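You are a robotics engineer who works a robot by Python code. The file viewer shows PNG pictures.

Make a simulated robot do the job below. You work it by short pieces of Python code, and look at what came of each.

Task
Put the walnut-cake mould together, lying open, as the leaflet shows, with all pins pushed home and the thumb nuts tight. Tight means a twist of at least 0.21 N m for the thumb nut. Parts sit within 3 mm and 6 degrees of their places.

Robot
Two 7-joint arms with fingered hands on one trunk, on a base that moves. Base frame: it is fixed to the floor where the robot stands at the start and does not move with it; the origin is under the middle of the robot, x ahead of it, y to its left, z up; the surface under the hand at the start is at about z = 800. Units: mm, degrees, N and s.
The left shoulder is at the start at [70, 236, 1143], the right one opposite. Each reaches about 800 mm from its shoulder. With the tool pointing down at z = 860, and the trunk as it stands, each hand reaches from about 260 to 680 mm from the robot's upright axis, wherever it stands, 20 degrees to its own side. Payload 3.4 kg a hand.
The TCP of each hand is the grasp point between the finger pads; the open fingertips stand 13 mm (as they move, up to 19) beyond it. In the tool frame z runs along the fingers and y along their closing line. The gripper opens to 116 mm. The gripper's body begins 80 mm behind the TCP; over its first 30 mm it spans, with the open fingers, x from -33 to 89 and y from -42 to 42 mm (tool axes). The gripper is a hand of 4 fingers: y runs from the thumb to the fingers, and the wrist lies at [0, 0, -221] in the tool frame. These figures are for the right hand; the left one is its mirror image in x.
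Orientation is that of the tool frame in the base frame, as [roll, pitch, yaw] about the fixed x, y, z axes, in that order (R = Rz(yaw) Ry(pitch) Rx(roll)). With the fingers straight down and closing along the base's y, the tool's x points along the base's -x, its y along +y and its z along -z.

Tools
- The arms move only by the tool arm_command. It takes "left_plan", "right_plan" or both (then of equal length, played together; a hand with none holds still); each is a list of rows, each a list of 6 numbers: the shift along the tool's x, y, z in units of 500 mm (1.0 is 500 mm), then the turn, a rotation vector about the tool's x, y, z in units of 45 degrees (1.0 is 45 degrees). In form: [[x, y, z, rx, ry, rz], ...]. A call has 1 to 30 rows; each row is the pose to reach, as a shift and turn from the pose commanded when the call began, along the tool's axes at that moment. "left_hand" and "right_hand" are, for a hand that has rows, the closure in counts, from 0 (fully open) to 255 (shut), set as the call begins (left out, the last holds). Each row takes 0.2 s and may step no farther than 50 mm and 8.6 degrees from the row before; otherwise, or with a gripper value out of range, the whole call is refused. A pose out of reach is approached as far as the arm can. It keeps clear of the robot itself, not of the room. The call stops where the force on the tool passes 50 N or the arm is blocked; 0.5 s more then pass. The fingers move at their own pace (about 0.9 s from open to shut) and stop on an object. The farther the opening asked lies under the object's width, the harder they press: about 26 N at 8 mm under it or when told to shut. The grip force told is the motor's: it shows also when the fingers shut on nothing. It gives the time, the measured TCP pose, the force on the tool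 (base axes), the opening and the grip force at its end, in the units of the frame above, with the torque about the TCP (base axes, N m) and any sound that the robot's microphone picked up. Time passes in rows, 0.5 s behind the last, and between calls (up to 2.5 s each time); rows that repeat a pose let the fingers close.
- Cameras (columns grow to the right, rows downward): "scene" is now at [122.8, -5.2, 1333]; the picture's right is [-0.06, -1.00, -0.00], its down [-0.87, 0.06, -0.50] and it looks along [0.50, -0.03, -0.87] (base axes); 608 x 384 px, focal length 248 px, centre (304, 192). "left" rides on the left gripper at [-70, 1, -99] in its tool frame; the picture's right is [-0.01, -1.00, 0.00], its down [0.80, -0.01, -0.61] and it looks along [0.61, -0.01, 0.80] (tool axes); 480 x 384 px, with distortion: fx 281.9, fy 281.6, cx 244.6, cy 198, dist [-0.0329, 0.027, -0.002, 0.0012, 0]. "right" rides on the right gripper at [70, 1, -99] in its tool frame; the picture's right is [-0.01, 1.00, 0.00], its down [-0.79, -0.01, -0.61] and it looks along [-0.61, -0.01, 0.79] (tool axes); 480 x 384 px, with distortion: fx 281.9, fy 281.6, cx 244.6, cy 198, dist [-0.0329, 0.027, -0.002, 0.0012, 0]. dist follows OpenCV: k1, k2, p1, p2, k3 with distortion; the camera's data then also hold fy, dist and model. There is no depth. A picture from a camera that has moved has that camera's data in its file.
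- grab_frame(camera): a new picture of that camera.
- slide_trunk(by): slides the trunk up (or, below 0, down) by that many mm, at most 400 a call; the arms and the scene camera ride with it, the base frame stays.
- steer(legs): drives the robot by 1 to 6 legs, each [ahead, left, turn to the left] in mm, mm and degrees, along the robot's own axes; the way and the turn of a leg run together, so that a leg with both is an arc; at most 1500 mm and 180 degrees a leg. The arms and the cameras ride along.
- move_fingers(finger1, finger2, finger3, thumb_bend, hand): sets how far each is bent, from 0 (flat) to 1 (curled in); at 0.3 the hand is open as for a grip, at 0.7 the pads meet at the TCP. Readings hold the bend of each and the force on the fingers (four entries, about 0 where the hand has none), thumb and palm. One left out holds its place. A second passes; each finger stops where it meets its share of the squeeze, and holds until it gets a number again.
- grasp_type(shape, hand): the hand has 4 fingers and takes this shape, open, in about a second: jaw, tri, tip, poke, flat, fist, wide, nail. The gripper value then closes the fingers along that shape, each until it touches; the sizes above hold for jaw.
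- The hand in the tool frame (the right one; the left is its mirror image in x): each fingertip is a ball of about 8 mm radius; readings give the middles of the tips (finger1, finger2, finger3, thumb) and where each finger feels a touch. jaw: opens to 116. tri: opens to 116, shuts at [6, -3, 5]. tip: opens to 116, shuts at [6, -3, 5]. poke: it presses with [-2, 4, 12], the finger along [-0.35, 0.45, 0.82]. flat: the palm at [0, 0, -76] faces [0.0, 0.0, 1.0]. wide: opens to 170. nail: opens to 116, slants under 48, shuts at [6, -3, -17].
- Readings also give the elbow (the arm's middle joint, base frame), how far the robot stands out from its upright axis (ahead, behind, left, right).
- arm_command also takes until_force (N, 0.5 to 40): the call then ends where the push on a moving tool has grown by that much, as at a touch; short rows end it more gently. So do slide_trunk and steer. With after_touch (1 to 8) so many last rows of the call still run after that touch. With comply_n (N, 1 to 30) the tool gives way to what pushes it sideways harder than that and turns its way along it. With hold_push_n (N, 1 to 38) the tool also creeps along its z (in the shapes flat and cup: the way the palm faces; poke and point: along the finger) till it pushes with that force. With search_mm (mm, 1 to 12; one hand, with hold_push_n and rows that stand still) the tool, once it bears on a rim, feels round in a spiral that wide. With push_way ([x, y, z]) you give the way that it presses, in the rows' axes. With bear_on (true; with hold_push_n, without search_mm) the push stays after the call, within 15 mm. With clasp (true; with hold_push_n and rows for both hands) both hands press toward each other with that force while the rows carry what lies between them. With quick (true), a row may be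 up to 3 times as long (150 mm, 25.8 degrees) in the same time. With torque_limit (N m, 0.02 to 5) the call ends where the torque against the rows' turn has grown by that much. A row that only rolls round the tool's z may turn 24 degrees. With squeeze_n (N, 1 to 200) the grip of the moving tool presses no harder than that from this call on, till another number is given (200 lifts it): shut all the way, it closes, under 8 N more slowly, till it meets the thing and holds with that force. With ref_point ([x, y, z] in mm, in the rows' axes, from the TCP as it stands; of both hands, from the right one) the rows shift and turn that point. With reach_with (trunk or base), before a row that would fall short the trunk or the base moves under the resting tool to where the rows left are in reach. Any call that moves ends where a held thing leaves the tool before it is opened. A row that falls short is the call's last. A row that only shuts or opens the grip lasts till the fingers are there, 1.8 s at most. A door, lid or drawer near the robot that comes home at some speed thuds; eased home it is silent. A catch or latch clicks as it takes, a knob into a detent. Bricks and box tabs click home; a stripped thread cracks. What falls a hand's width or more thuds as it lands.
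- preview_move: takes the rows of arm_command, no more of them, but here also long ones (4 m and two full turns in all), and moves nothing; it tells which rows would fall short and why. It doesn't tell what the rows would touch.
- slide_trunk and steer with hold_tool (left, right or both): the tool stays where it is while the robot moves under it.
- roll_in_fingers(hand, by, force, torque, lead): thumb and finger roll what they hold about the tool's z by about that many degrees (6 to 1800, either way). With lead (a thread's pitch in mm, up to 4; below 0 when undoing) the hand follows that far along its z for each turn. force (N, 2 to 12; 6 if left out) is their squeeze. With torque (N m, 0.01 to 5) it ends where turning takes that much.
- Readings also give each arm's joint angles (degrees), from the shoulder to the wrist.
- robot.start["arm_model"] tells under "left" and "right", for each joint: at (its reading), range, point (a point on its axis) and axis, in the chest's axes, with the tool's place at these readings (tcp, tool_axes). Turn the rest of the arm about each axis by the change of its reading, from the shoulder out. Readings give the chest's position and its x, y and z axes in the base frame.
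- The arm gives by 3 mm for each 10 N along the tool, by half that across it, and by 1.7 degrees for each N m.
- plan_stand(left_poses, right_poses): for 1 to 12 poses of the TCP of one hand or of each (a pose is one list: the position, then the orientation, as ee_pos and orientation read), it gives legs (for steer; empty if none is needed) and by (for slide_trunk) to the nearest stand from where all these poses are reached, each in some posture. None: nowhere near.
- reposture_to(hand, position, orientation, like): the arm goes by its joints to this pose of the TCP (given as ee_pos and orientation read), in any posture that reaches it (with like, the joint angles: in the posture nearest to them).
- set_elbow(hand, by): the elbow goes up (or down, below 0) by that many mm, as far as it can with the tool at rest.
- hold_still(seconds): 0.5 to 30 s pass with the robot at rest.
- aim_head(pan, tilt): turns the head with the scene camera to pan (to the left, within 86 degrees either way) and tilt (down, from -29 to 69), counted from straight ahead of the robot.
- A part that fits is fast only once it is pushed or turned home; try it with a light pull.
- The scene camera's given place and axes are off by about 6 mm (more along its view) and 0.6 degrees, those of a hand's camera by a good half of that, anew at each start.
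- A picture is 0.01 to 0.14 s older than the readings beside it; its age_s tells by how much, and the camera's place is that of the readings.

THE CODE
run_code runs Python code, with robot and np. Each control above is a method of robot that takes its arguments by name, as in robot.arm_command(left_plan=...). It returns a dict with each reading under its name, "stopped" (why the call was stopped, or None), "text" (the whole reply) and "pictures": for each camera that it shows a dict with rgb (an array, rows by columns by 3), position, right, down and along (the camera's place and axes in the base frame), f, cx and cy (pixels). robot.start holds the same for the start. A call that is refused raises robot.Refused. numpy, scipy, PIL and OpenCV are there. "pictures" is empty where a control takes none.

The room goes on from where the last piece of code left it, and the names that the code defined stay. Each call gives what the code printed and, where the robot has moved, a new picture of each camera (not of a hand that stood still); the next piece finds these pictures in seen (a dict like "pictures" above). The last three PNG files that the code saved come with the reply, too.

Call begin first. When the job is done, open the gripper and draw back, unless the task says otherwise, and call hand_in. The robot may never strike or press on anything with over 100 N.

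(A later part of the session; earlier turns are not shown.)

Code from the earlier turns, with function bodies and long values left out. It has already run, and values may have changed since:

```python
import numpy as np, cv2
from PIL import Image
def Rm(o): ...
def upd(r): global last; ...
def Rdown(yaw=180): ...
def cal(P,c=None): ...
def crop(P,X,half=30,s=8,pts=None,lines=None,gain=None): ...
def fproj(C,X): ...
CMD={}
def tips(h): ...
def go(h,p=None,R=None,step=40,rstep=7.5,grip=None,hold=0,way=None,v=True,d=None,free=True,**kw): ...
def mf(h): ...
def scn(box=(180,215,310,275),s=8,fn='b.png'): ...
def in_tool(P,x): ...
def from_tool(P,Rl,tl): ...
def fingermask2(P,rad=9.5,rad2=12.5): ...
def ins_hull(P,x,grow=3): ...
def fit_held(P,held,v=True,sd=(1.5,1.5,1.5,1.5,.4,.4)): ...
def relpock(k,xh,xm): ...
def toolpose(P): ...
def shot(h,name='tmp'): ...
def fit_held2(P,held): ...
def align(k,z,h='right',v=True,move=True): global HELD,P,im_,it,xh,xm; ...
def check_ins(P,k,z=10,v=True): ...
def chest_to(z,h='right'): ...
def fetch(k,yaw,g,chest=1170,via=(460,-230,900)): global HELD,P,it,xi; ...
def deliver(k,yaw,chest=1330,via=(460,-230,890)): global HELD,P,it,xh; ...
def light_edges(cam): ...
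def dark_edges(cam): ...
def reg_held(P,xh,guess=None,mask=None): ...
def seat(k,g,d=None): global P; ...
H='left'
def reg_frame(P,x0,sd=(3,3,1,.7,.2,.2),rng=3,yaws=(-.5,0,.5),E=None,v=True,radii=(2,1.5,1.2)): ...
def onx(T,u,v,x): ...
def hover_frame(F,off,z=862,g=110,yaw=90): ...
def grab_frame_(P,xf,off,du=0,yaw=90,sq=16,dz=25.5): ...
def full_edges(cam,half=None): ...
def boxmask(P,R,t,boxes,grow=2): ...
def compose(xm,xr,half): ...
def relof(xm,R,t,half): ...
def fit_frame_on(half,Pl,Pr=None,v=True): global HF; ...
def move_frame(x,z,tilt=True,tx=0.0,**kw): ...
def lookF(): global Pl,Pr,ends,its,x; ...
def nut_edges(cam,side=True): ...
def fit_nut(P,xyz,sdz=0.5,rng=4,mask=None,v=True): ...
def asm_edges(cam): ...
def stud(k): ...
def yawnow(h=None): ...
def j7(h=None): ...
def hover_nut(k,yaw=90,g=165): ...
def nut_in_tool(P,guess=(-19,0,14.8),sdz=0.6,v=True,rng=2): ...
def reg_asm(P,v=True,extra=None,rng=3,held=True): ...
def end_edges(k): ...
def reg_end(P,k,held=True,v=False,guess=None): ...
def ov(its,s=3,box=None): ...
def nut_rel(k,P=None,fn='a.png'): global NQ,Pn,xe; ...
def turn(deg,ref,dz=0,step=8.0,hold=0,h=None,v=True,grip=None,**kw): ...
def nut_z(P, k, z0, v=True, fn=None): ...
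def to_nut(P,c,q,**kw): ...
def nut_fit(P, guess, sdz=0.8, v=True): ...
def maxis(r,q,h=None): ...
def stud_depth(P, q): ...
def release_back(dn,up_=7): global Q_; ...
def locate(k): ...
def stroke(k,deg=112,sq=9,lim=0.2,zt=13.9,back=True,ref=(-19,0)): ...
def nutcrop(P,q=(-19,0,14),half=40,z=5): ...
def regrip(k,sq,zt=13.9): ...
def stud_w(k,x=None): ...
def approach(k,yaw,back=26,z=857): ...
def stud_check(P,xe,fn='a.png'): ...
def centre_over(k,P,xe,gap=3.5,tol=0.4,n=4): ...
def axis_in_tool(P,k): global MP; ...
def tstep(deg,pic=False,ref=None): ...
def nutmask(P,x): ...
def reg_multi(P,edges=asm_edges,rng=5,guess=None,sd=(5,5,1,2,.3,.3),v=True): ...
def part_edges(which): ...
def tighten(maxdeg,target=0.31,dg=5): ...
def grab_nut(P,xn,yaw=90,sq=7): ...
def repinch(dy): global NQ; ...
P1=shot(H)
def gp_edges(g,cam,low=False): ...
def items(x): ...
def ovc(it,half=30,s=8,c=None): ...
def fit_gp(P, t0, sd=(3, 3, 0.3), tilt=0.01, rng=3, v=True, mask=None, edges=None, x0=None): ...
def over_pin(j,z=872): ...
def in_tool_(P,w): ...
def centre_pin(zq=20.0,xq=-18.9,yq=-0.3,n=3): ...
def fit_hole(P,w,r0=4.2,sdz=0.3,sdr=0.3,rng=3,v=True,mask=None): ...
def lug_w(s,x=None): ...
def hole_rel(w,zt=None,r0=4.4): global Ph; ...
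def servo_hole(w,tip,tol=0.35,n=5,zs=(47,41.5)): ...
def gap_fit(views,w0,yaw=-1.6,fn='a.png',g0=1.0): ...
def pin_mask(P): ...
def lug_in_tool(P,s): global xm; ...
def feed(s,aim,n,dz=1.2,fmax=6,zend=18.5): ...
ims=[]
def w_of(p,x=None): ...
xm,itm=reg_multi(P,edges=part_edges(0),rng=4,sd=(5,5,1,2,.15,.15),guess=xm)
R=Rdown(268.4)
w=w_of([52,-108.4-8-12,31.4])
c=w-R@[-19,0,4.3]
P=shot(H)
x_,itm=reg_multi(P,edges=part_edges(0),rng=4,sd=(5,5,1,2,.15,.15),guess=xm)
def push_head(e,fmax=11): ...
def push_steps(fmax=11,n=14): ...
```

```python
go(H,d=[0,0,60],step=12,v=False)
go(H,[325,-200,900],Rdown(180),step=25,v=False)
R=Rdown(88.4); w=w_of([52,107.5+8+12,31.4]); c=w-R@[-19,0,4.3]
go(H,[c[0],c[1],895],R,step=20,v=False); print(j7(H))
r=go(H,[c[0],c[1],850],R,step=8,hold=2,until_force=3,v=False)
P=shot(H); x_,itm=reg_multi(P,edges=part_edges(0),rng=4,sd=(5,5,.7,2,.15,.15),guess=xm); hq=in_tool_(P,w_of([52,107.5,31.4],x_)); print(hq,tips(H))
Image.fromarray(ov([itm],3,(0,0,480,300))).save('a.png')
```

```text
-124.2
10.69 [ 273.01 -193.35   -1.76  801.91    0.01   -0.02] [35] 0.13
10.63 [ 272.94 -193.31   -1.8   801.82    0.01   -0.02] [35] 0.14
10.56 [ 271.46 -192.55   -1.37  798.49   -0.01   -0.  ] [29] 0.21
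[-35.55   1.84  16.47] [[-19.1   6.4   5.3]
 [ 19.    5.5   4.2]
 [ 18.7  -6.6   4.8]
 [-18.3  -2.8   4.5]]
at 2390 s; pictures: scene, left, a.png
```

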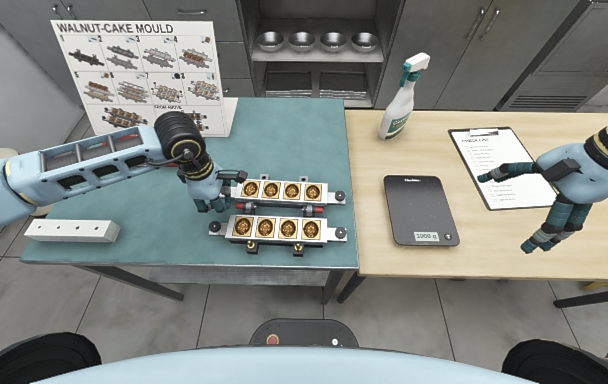

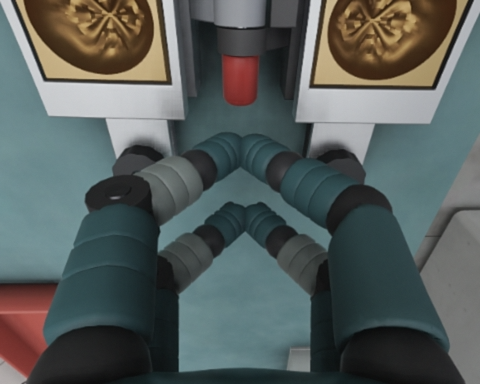

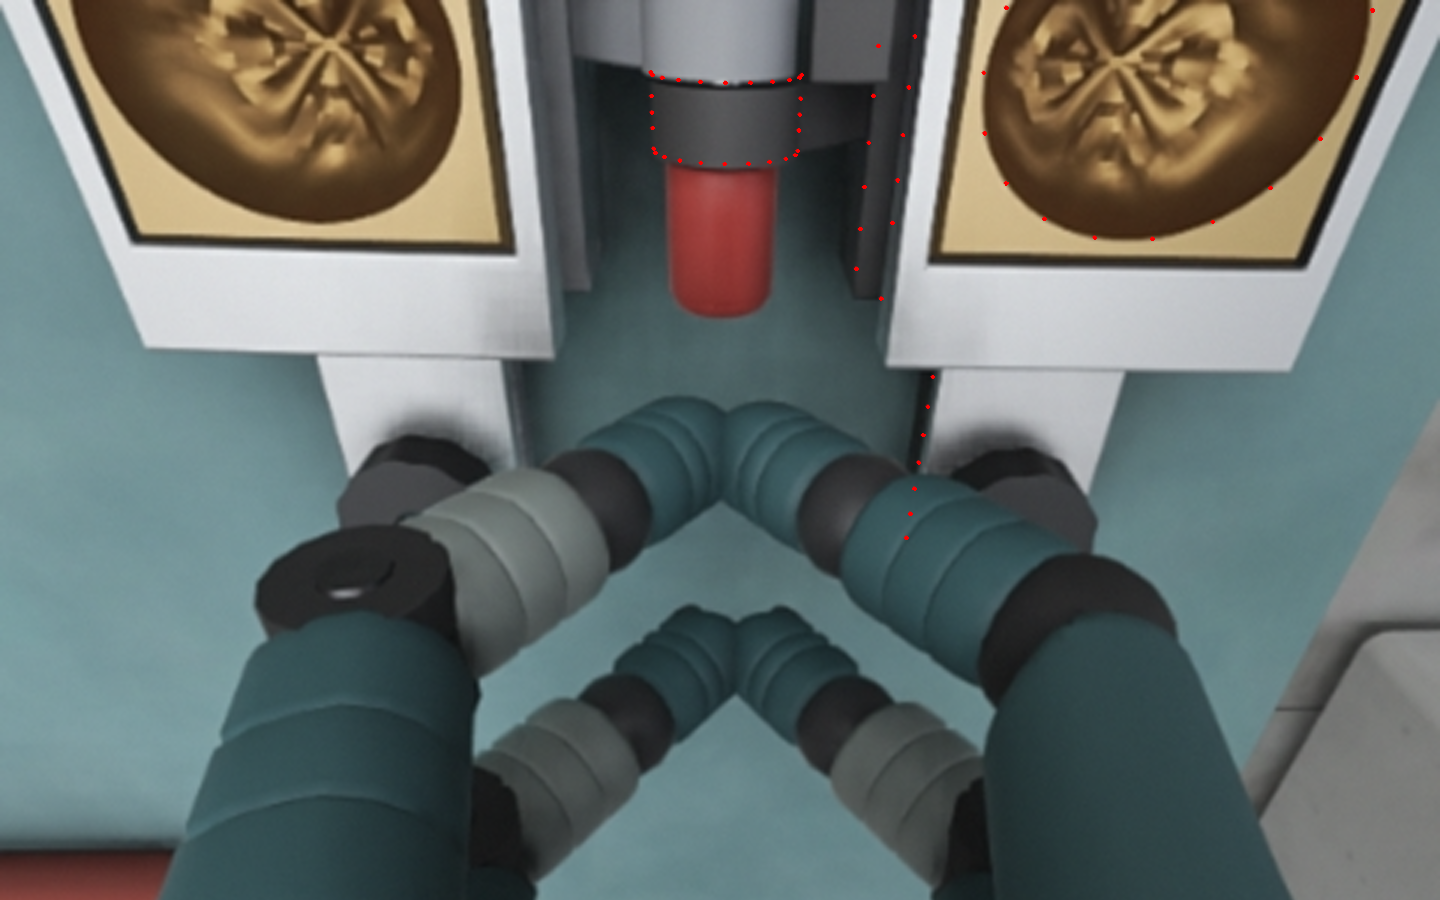

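```python
R=CMD[H][1].copy(); ims=[]
r=go(H,way=[(CMD[H][0]+R@[0,0,13],None),(CMD[H][0]+R@[-4,0,13],None)],step=3,hold=2,until_force=3,free=False,v=False)
r=go(H,d=R@[-8,0,0],step=0.6,until_force=2.0,free=False); ims.append(shot(H)['rgb'][:200,140:350])
push_steps(fmax=10)
Image.fromarray(cv2.resize(np.hstack(ims[-3:]),None,fx=3,fy=3,interpolation=cv2.INTER_CUBIC)).save('b.png')
go(H,d=[0,0,60],step=12,v=False); go(H,[305,-110,900],Rdown(178.4),step=20,grip=60,v=False)
HV={}
for s in (1,-1):
    w=w_of([52,89.5*s,31]); go(H,[w[0]-22,w[1],890],Rdown(178.4),step=25,grip=60,v=False); go(H,[w[0]-22,w[1],868],None,step=8,hold=2,until_force=3,v=False)
    HV[s]=shot(H); go(H,d=[0,0,22],v=False)
Image.fromarray(np.hstack([crop(HV[s],fproj(cal(HV[s]),w_of([52,82*s,31])[None])[0],75,6,gain=0.6) for s in (1,-1)])).save('a.png')
```

```text
l t 2395.2 pos [327.8 -62.8 836.2] ori [-179.8    0.3   88.4] F [0.5, 1.3, 0.7] M [0.0, -0.01, 0.03] gap 0.2 ff 6.4
  >> stopped in row 14 (left hand): force reached
[ 2.37  0.28 -0.16]  None
[ 3.61 -0.37  0.18]  None
[ 5.81 -0.46 -0.66]  None
[ 8.  -1.1 -0.3]  None
[ 8.64 -0.95  0.11]  None
[11.   -0.96 -0.37]  None
at 2415 s; pictures: scene, left, b.png, a.png
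```

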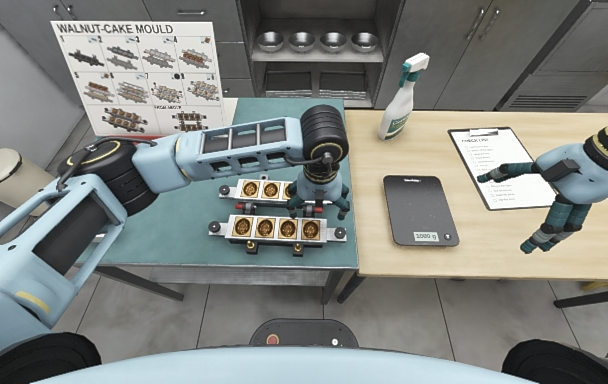

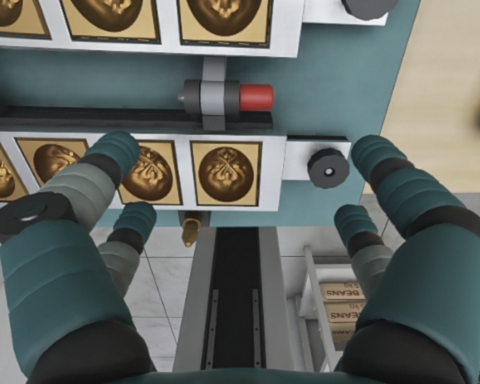

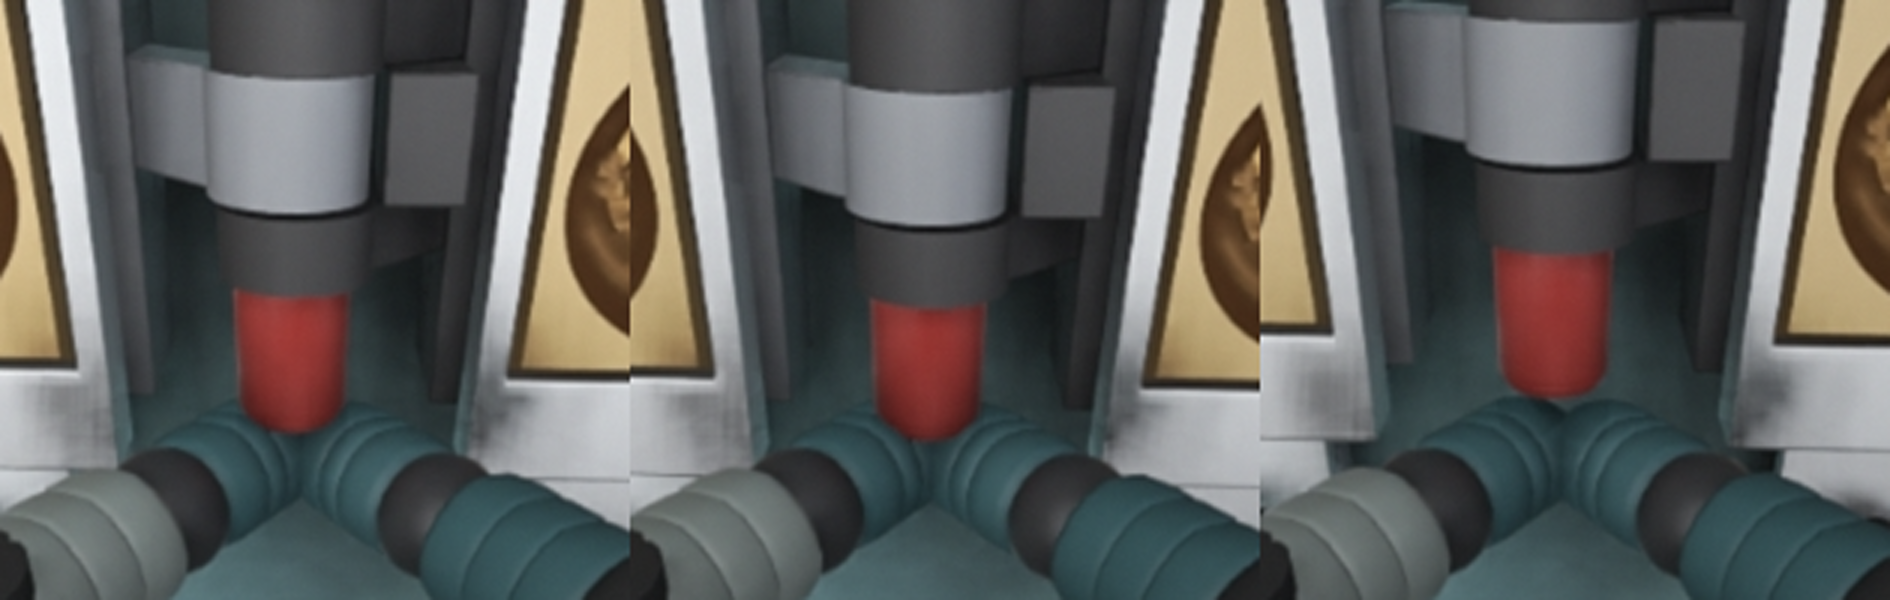

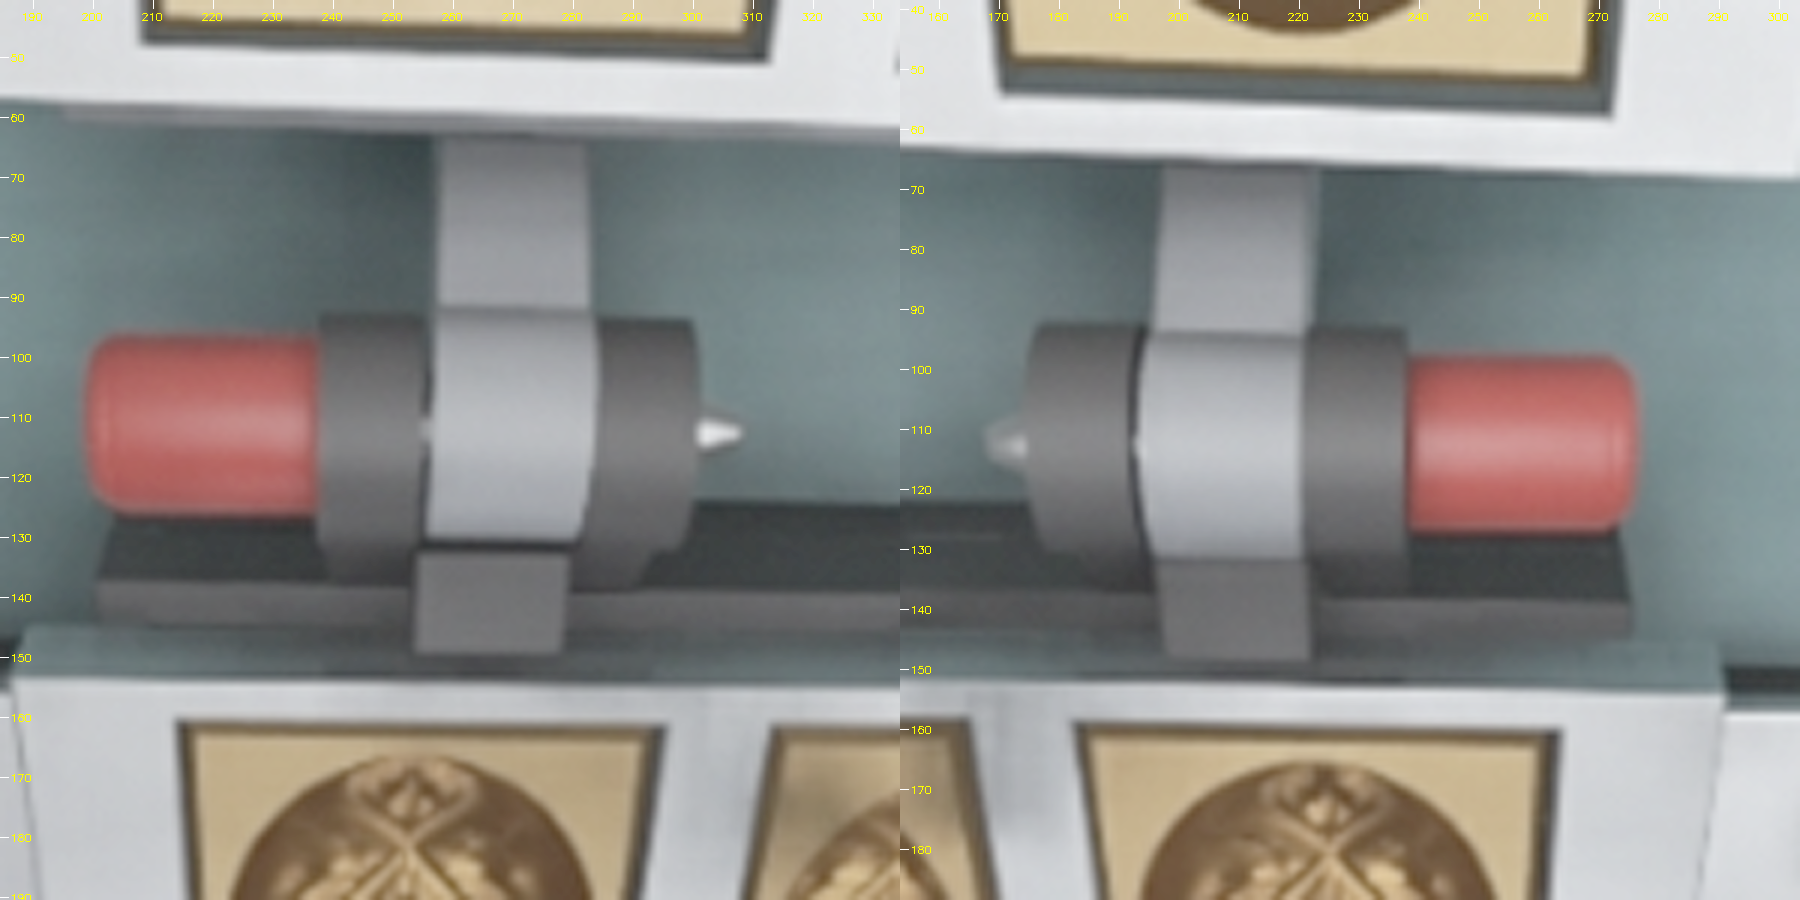

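```python
go(H,[330,-100,905],Rdown(225),step=25,v=False)
go(H,[330,-20,880],Rm([180,0,268.4]),step=20,hold=2,v=False); P2=shot(H)
a=[crop(P_,fproj(cal(P_),w_of(stud(k))[None])[0],36,6,gain=0.6) for P_,k in ((P2,0),(P2,2),(P1,3),(P1,1))]
Image.fromarray(np.hstack(a)).save('a.png')
go(H,[330,-20,960],Rdown(225),step=25,v=False); go(H,[300,60,1000],Rdown(180),step=25,grip=0,v=False)
S=scn() if False else None
r=robot.grab_frame(camera='scene'); im=r['pictures']['scene']['rgb']
Image.fromarray(cv2.resize(im[150:290,180:380],None,fx=7,fy=7,interpolation=cv2.INTER_CUBIC)).save('b.png')
import glob,os; print(sorted(glob.glob('*.png'))[:80]); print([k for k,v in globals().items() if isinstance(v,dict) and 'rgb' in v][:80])
```

```text
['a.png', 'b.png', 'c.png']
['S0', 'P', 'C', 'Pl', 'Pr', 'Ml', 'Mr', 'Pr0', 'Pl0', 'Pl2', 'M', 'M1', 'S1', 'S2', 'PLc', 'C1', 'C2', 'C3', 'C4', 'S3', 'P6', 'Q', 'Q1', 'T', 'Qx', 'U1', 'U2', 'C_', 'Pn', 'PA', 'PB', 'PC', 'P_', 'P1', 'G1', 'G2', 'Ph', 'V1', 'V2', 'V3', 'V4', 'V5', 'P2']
at 2423 s; pictures: scene, left, a.png, b.png
```

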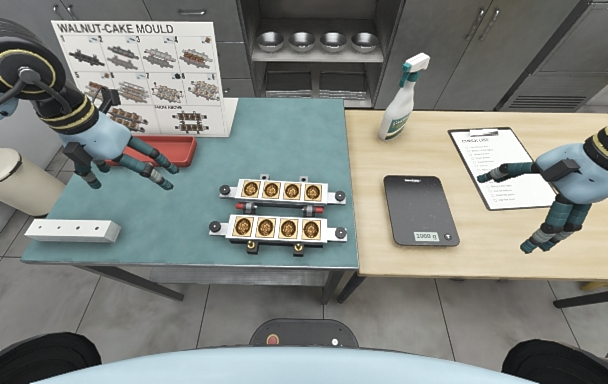

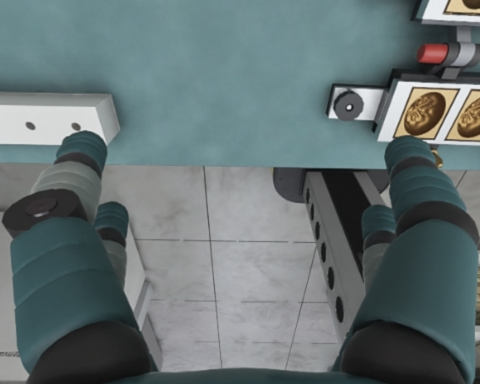

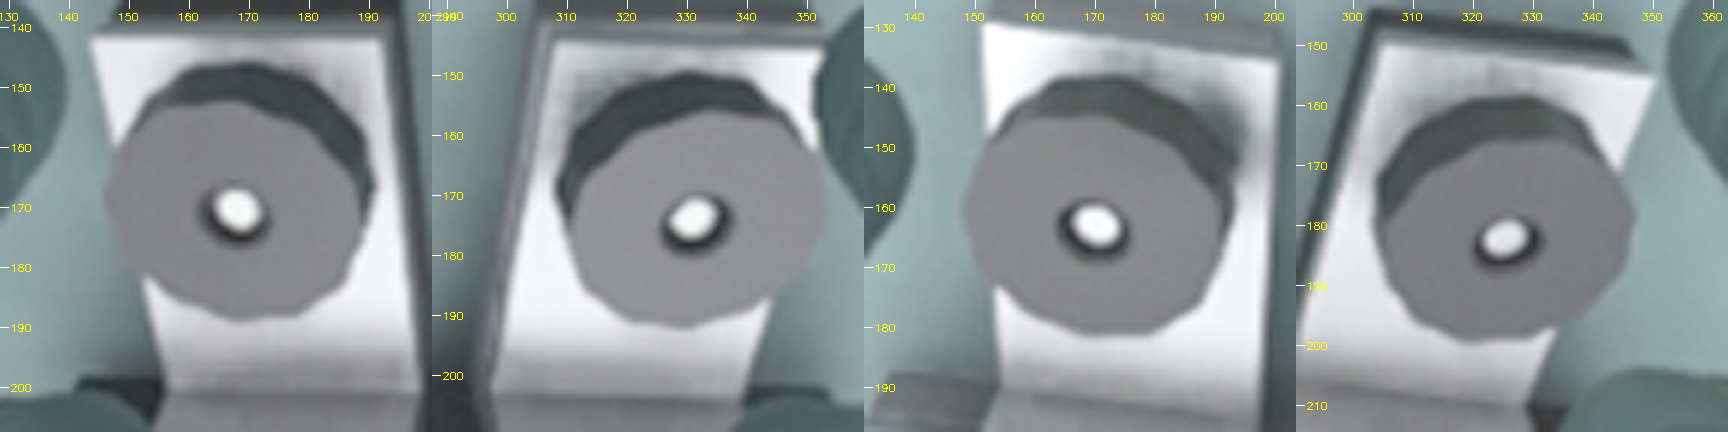

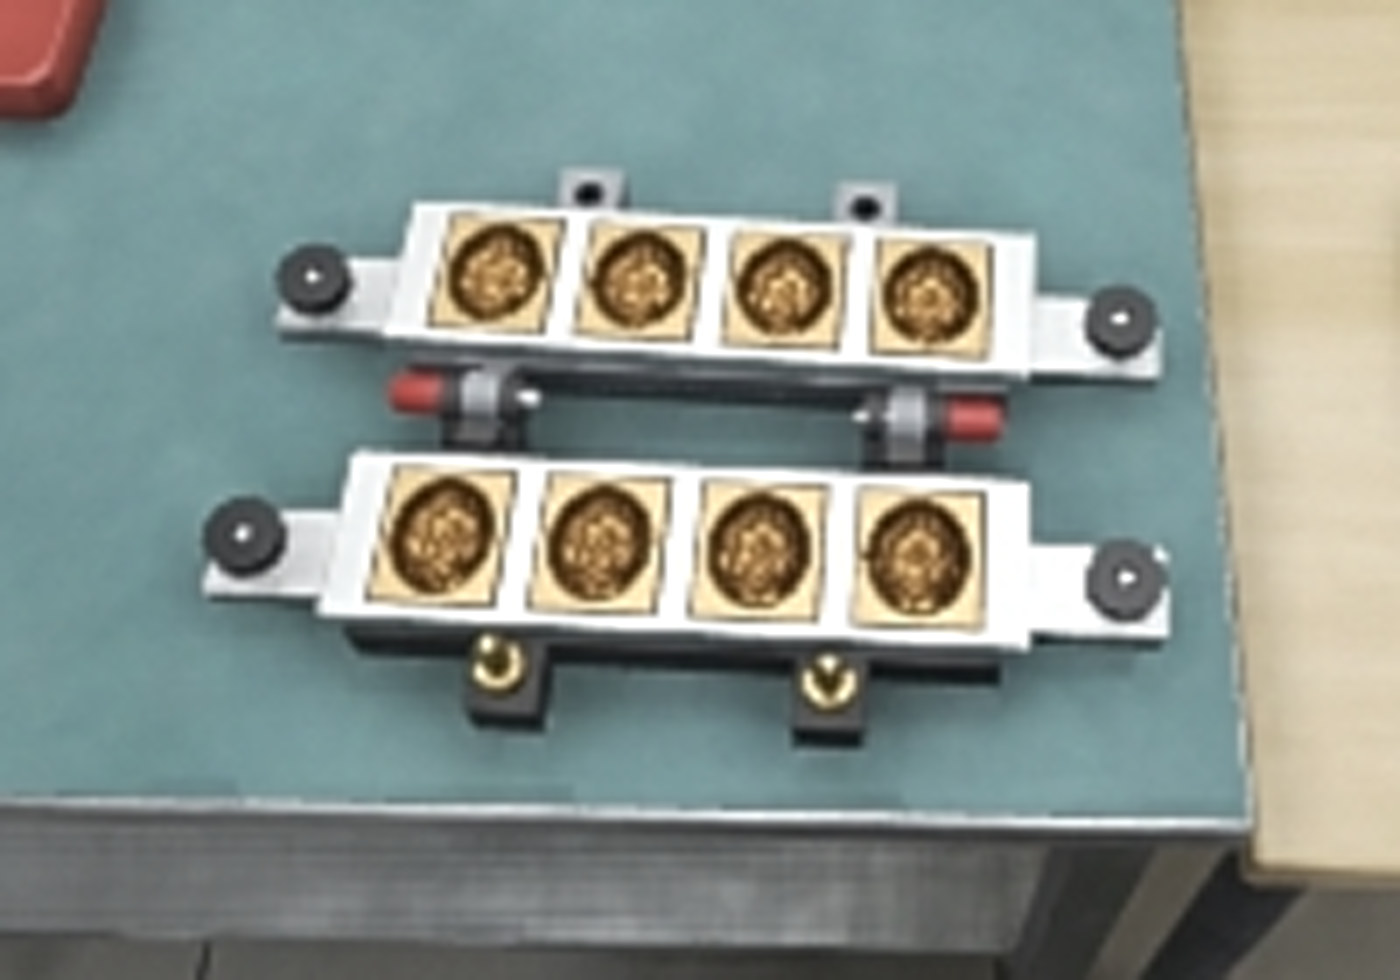

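```python
go(H,[350,80,1000],Rdown(268),step=25,v=False); go(H,[400,90,980],Rdown(355),step=25,v=False)
go(H,[490,110,900],Rm([180,-32,0]),step=15,rstep=5,hold=2,until_force=3)
L1=shot(H); Image.fromarray(cv2.resize(L1['rgb'],None,fx=3.5,fy=3.5,interpolation=cv2.INTER_CUBIC)).save('a.png')
```

```text
l t 2434.7 pos [489.2 110.8 900.4] ori [179.9 -32.    0.1] F [-0.4, 0.3, 0.9] M [-0.01, 0.01, 0.01] gap 115.8 ff 0.1
at 2435 s; pictures: scene, left, a.png
```

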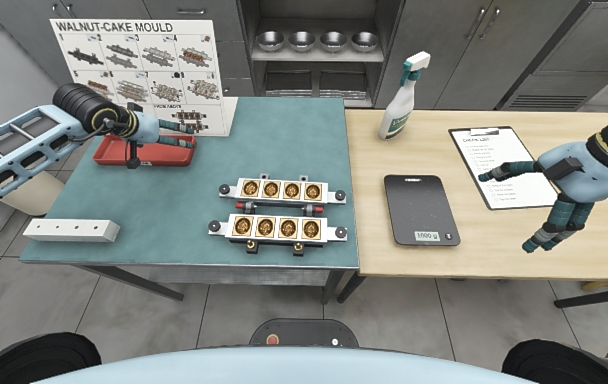

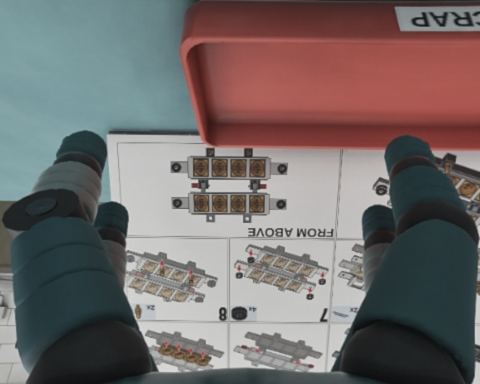

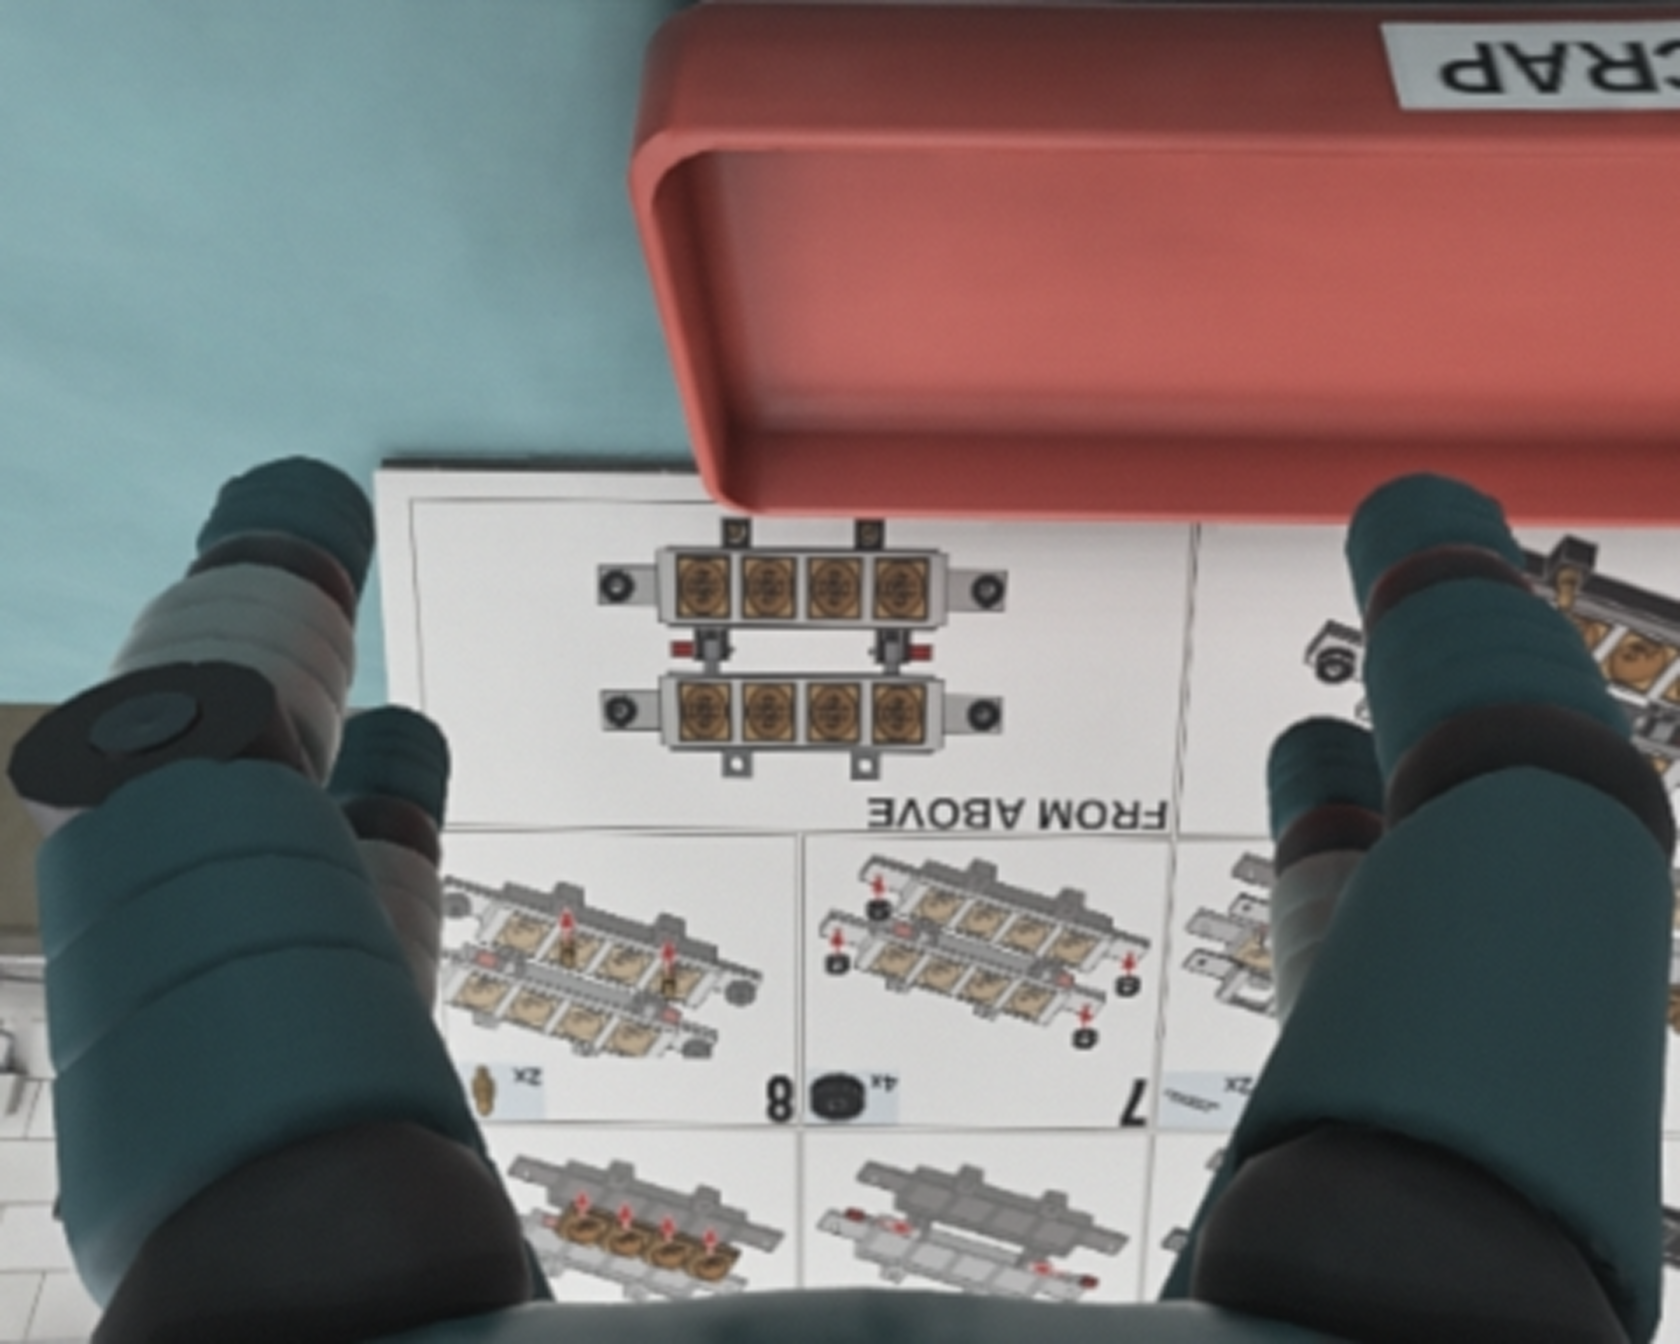

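```python
go(H,[400,110,980],Rdown(355),step=15,rstep=5,v=False); go(H,[290,150,1010],Rdown(275),step=25,grip=0)
r=upd(robot.hold_still(seconds=2)); print(r['left_finger_gap'],r['right_finger_gap'],r['left_ee_pos'],r['right_ee_pos'],r.get('heard'))
r=robot.grab_frame(camera='scene'); im=r['pictures']['scene']['rgb']
Image.fromarray(cv2.resize(im[150:290,180:380],None,fx=7,fy=7,interpolation=cv2.INTER_CUBIC)).save('b.png')
```

```text
l t 2439.7 pos [ 290.8  148.7 1009.3] ori [-179.9    0.1  -84.8] F [-0.3, -0.1, 0.0] M [0.01, 0.01, 0.02] gap 115.8 ff 0.0
115.8 115.7 [290.7, 148.9, 1008.9] [245.6, -617.6, 1000.7] None
at 2442 s; pictures: scene, left, b.png
```

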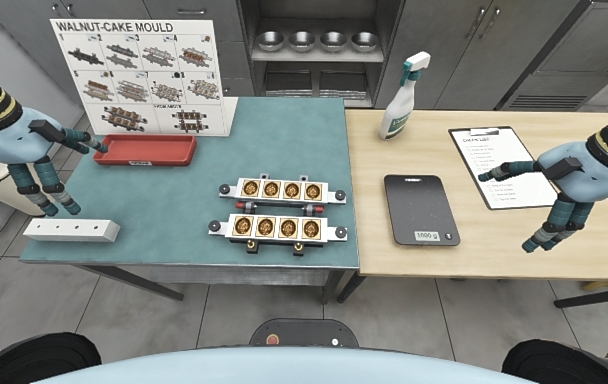

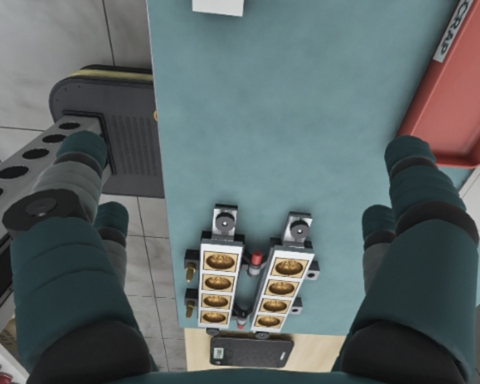

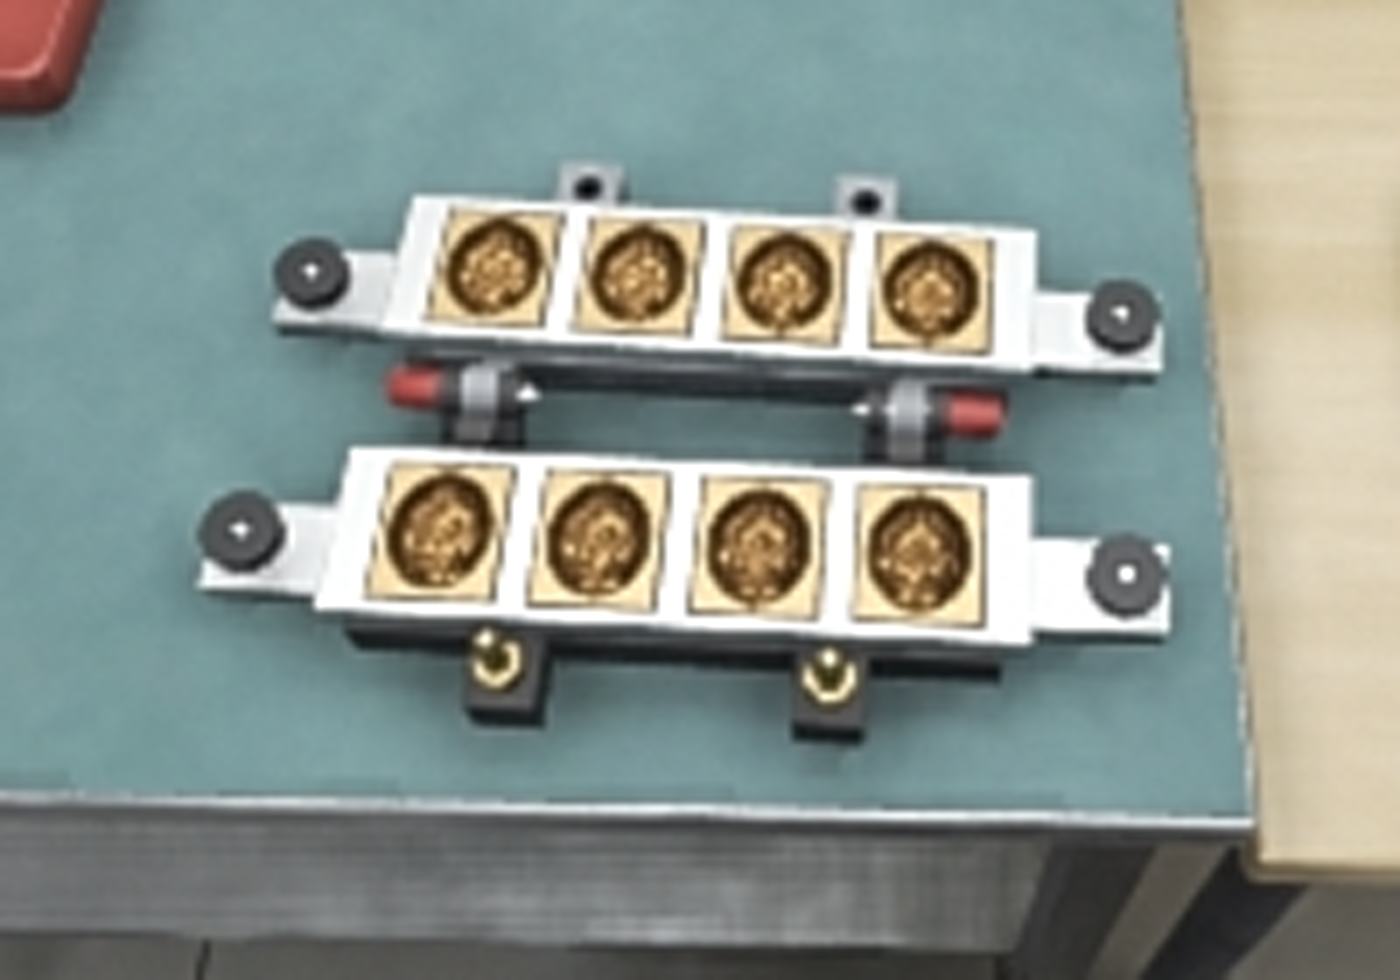

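Request:
hand_in()

```text
Handed in.
```

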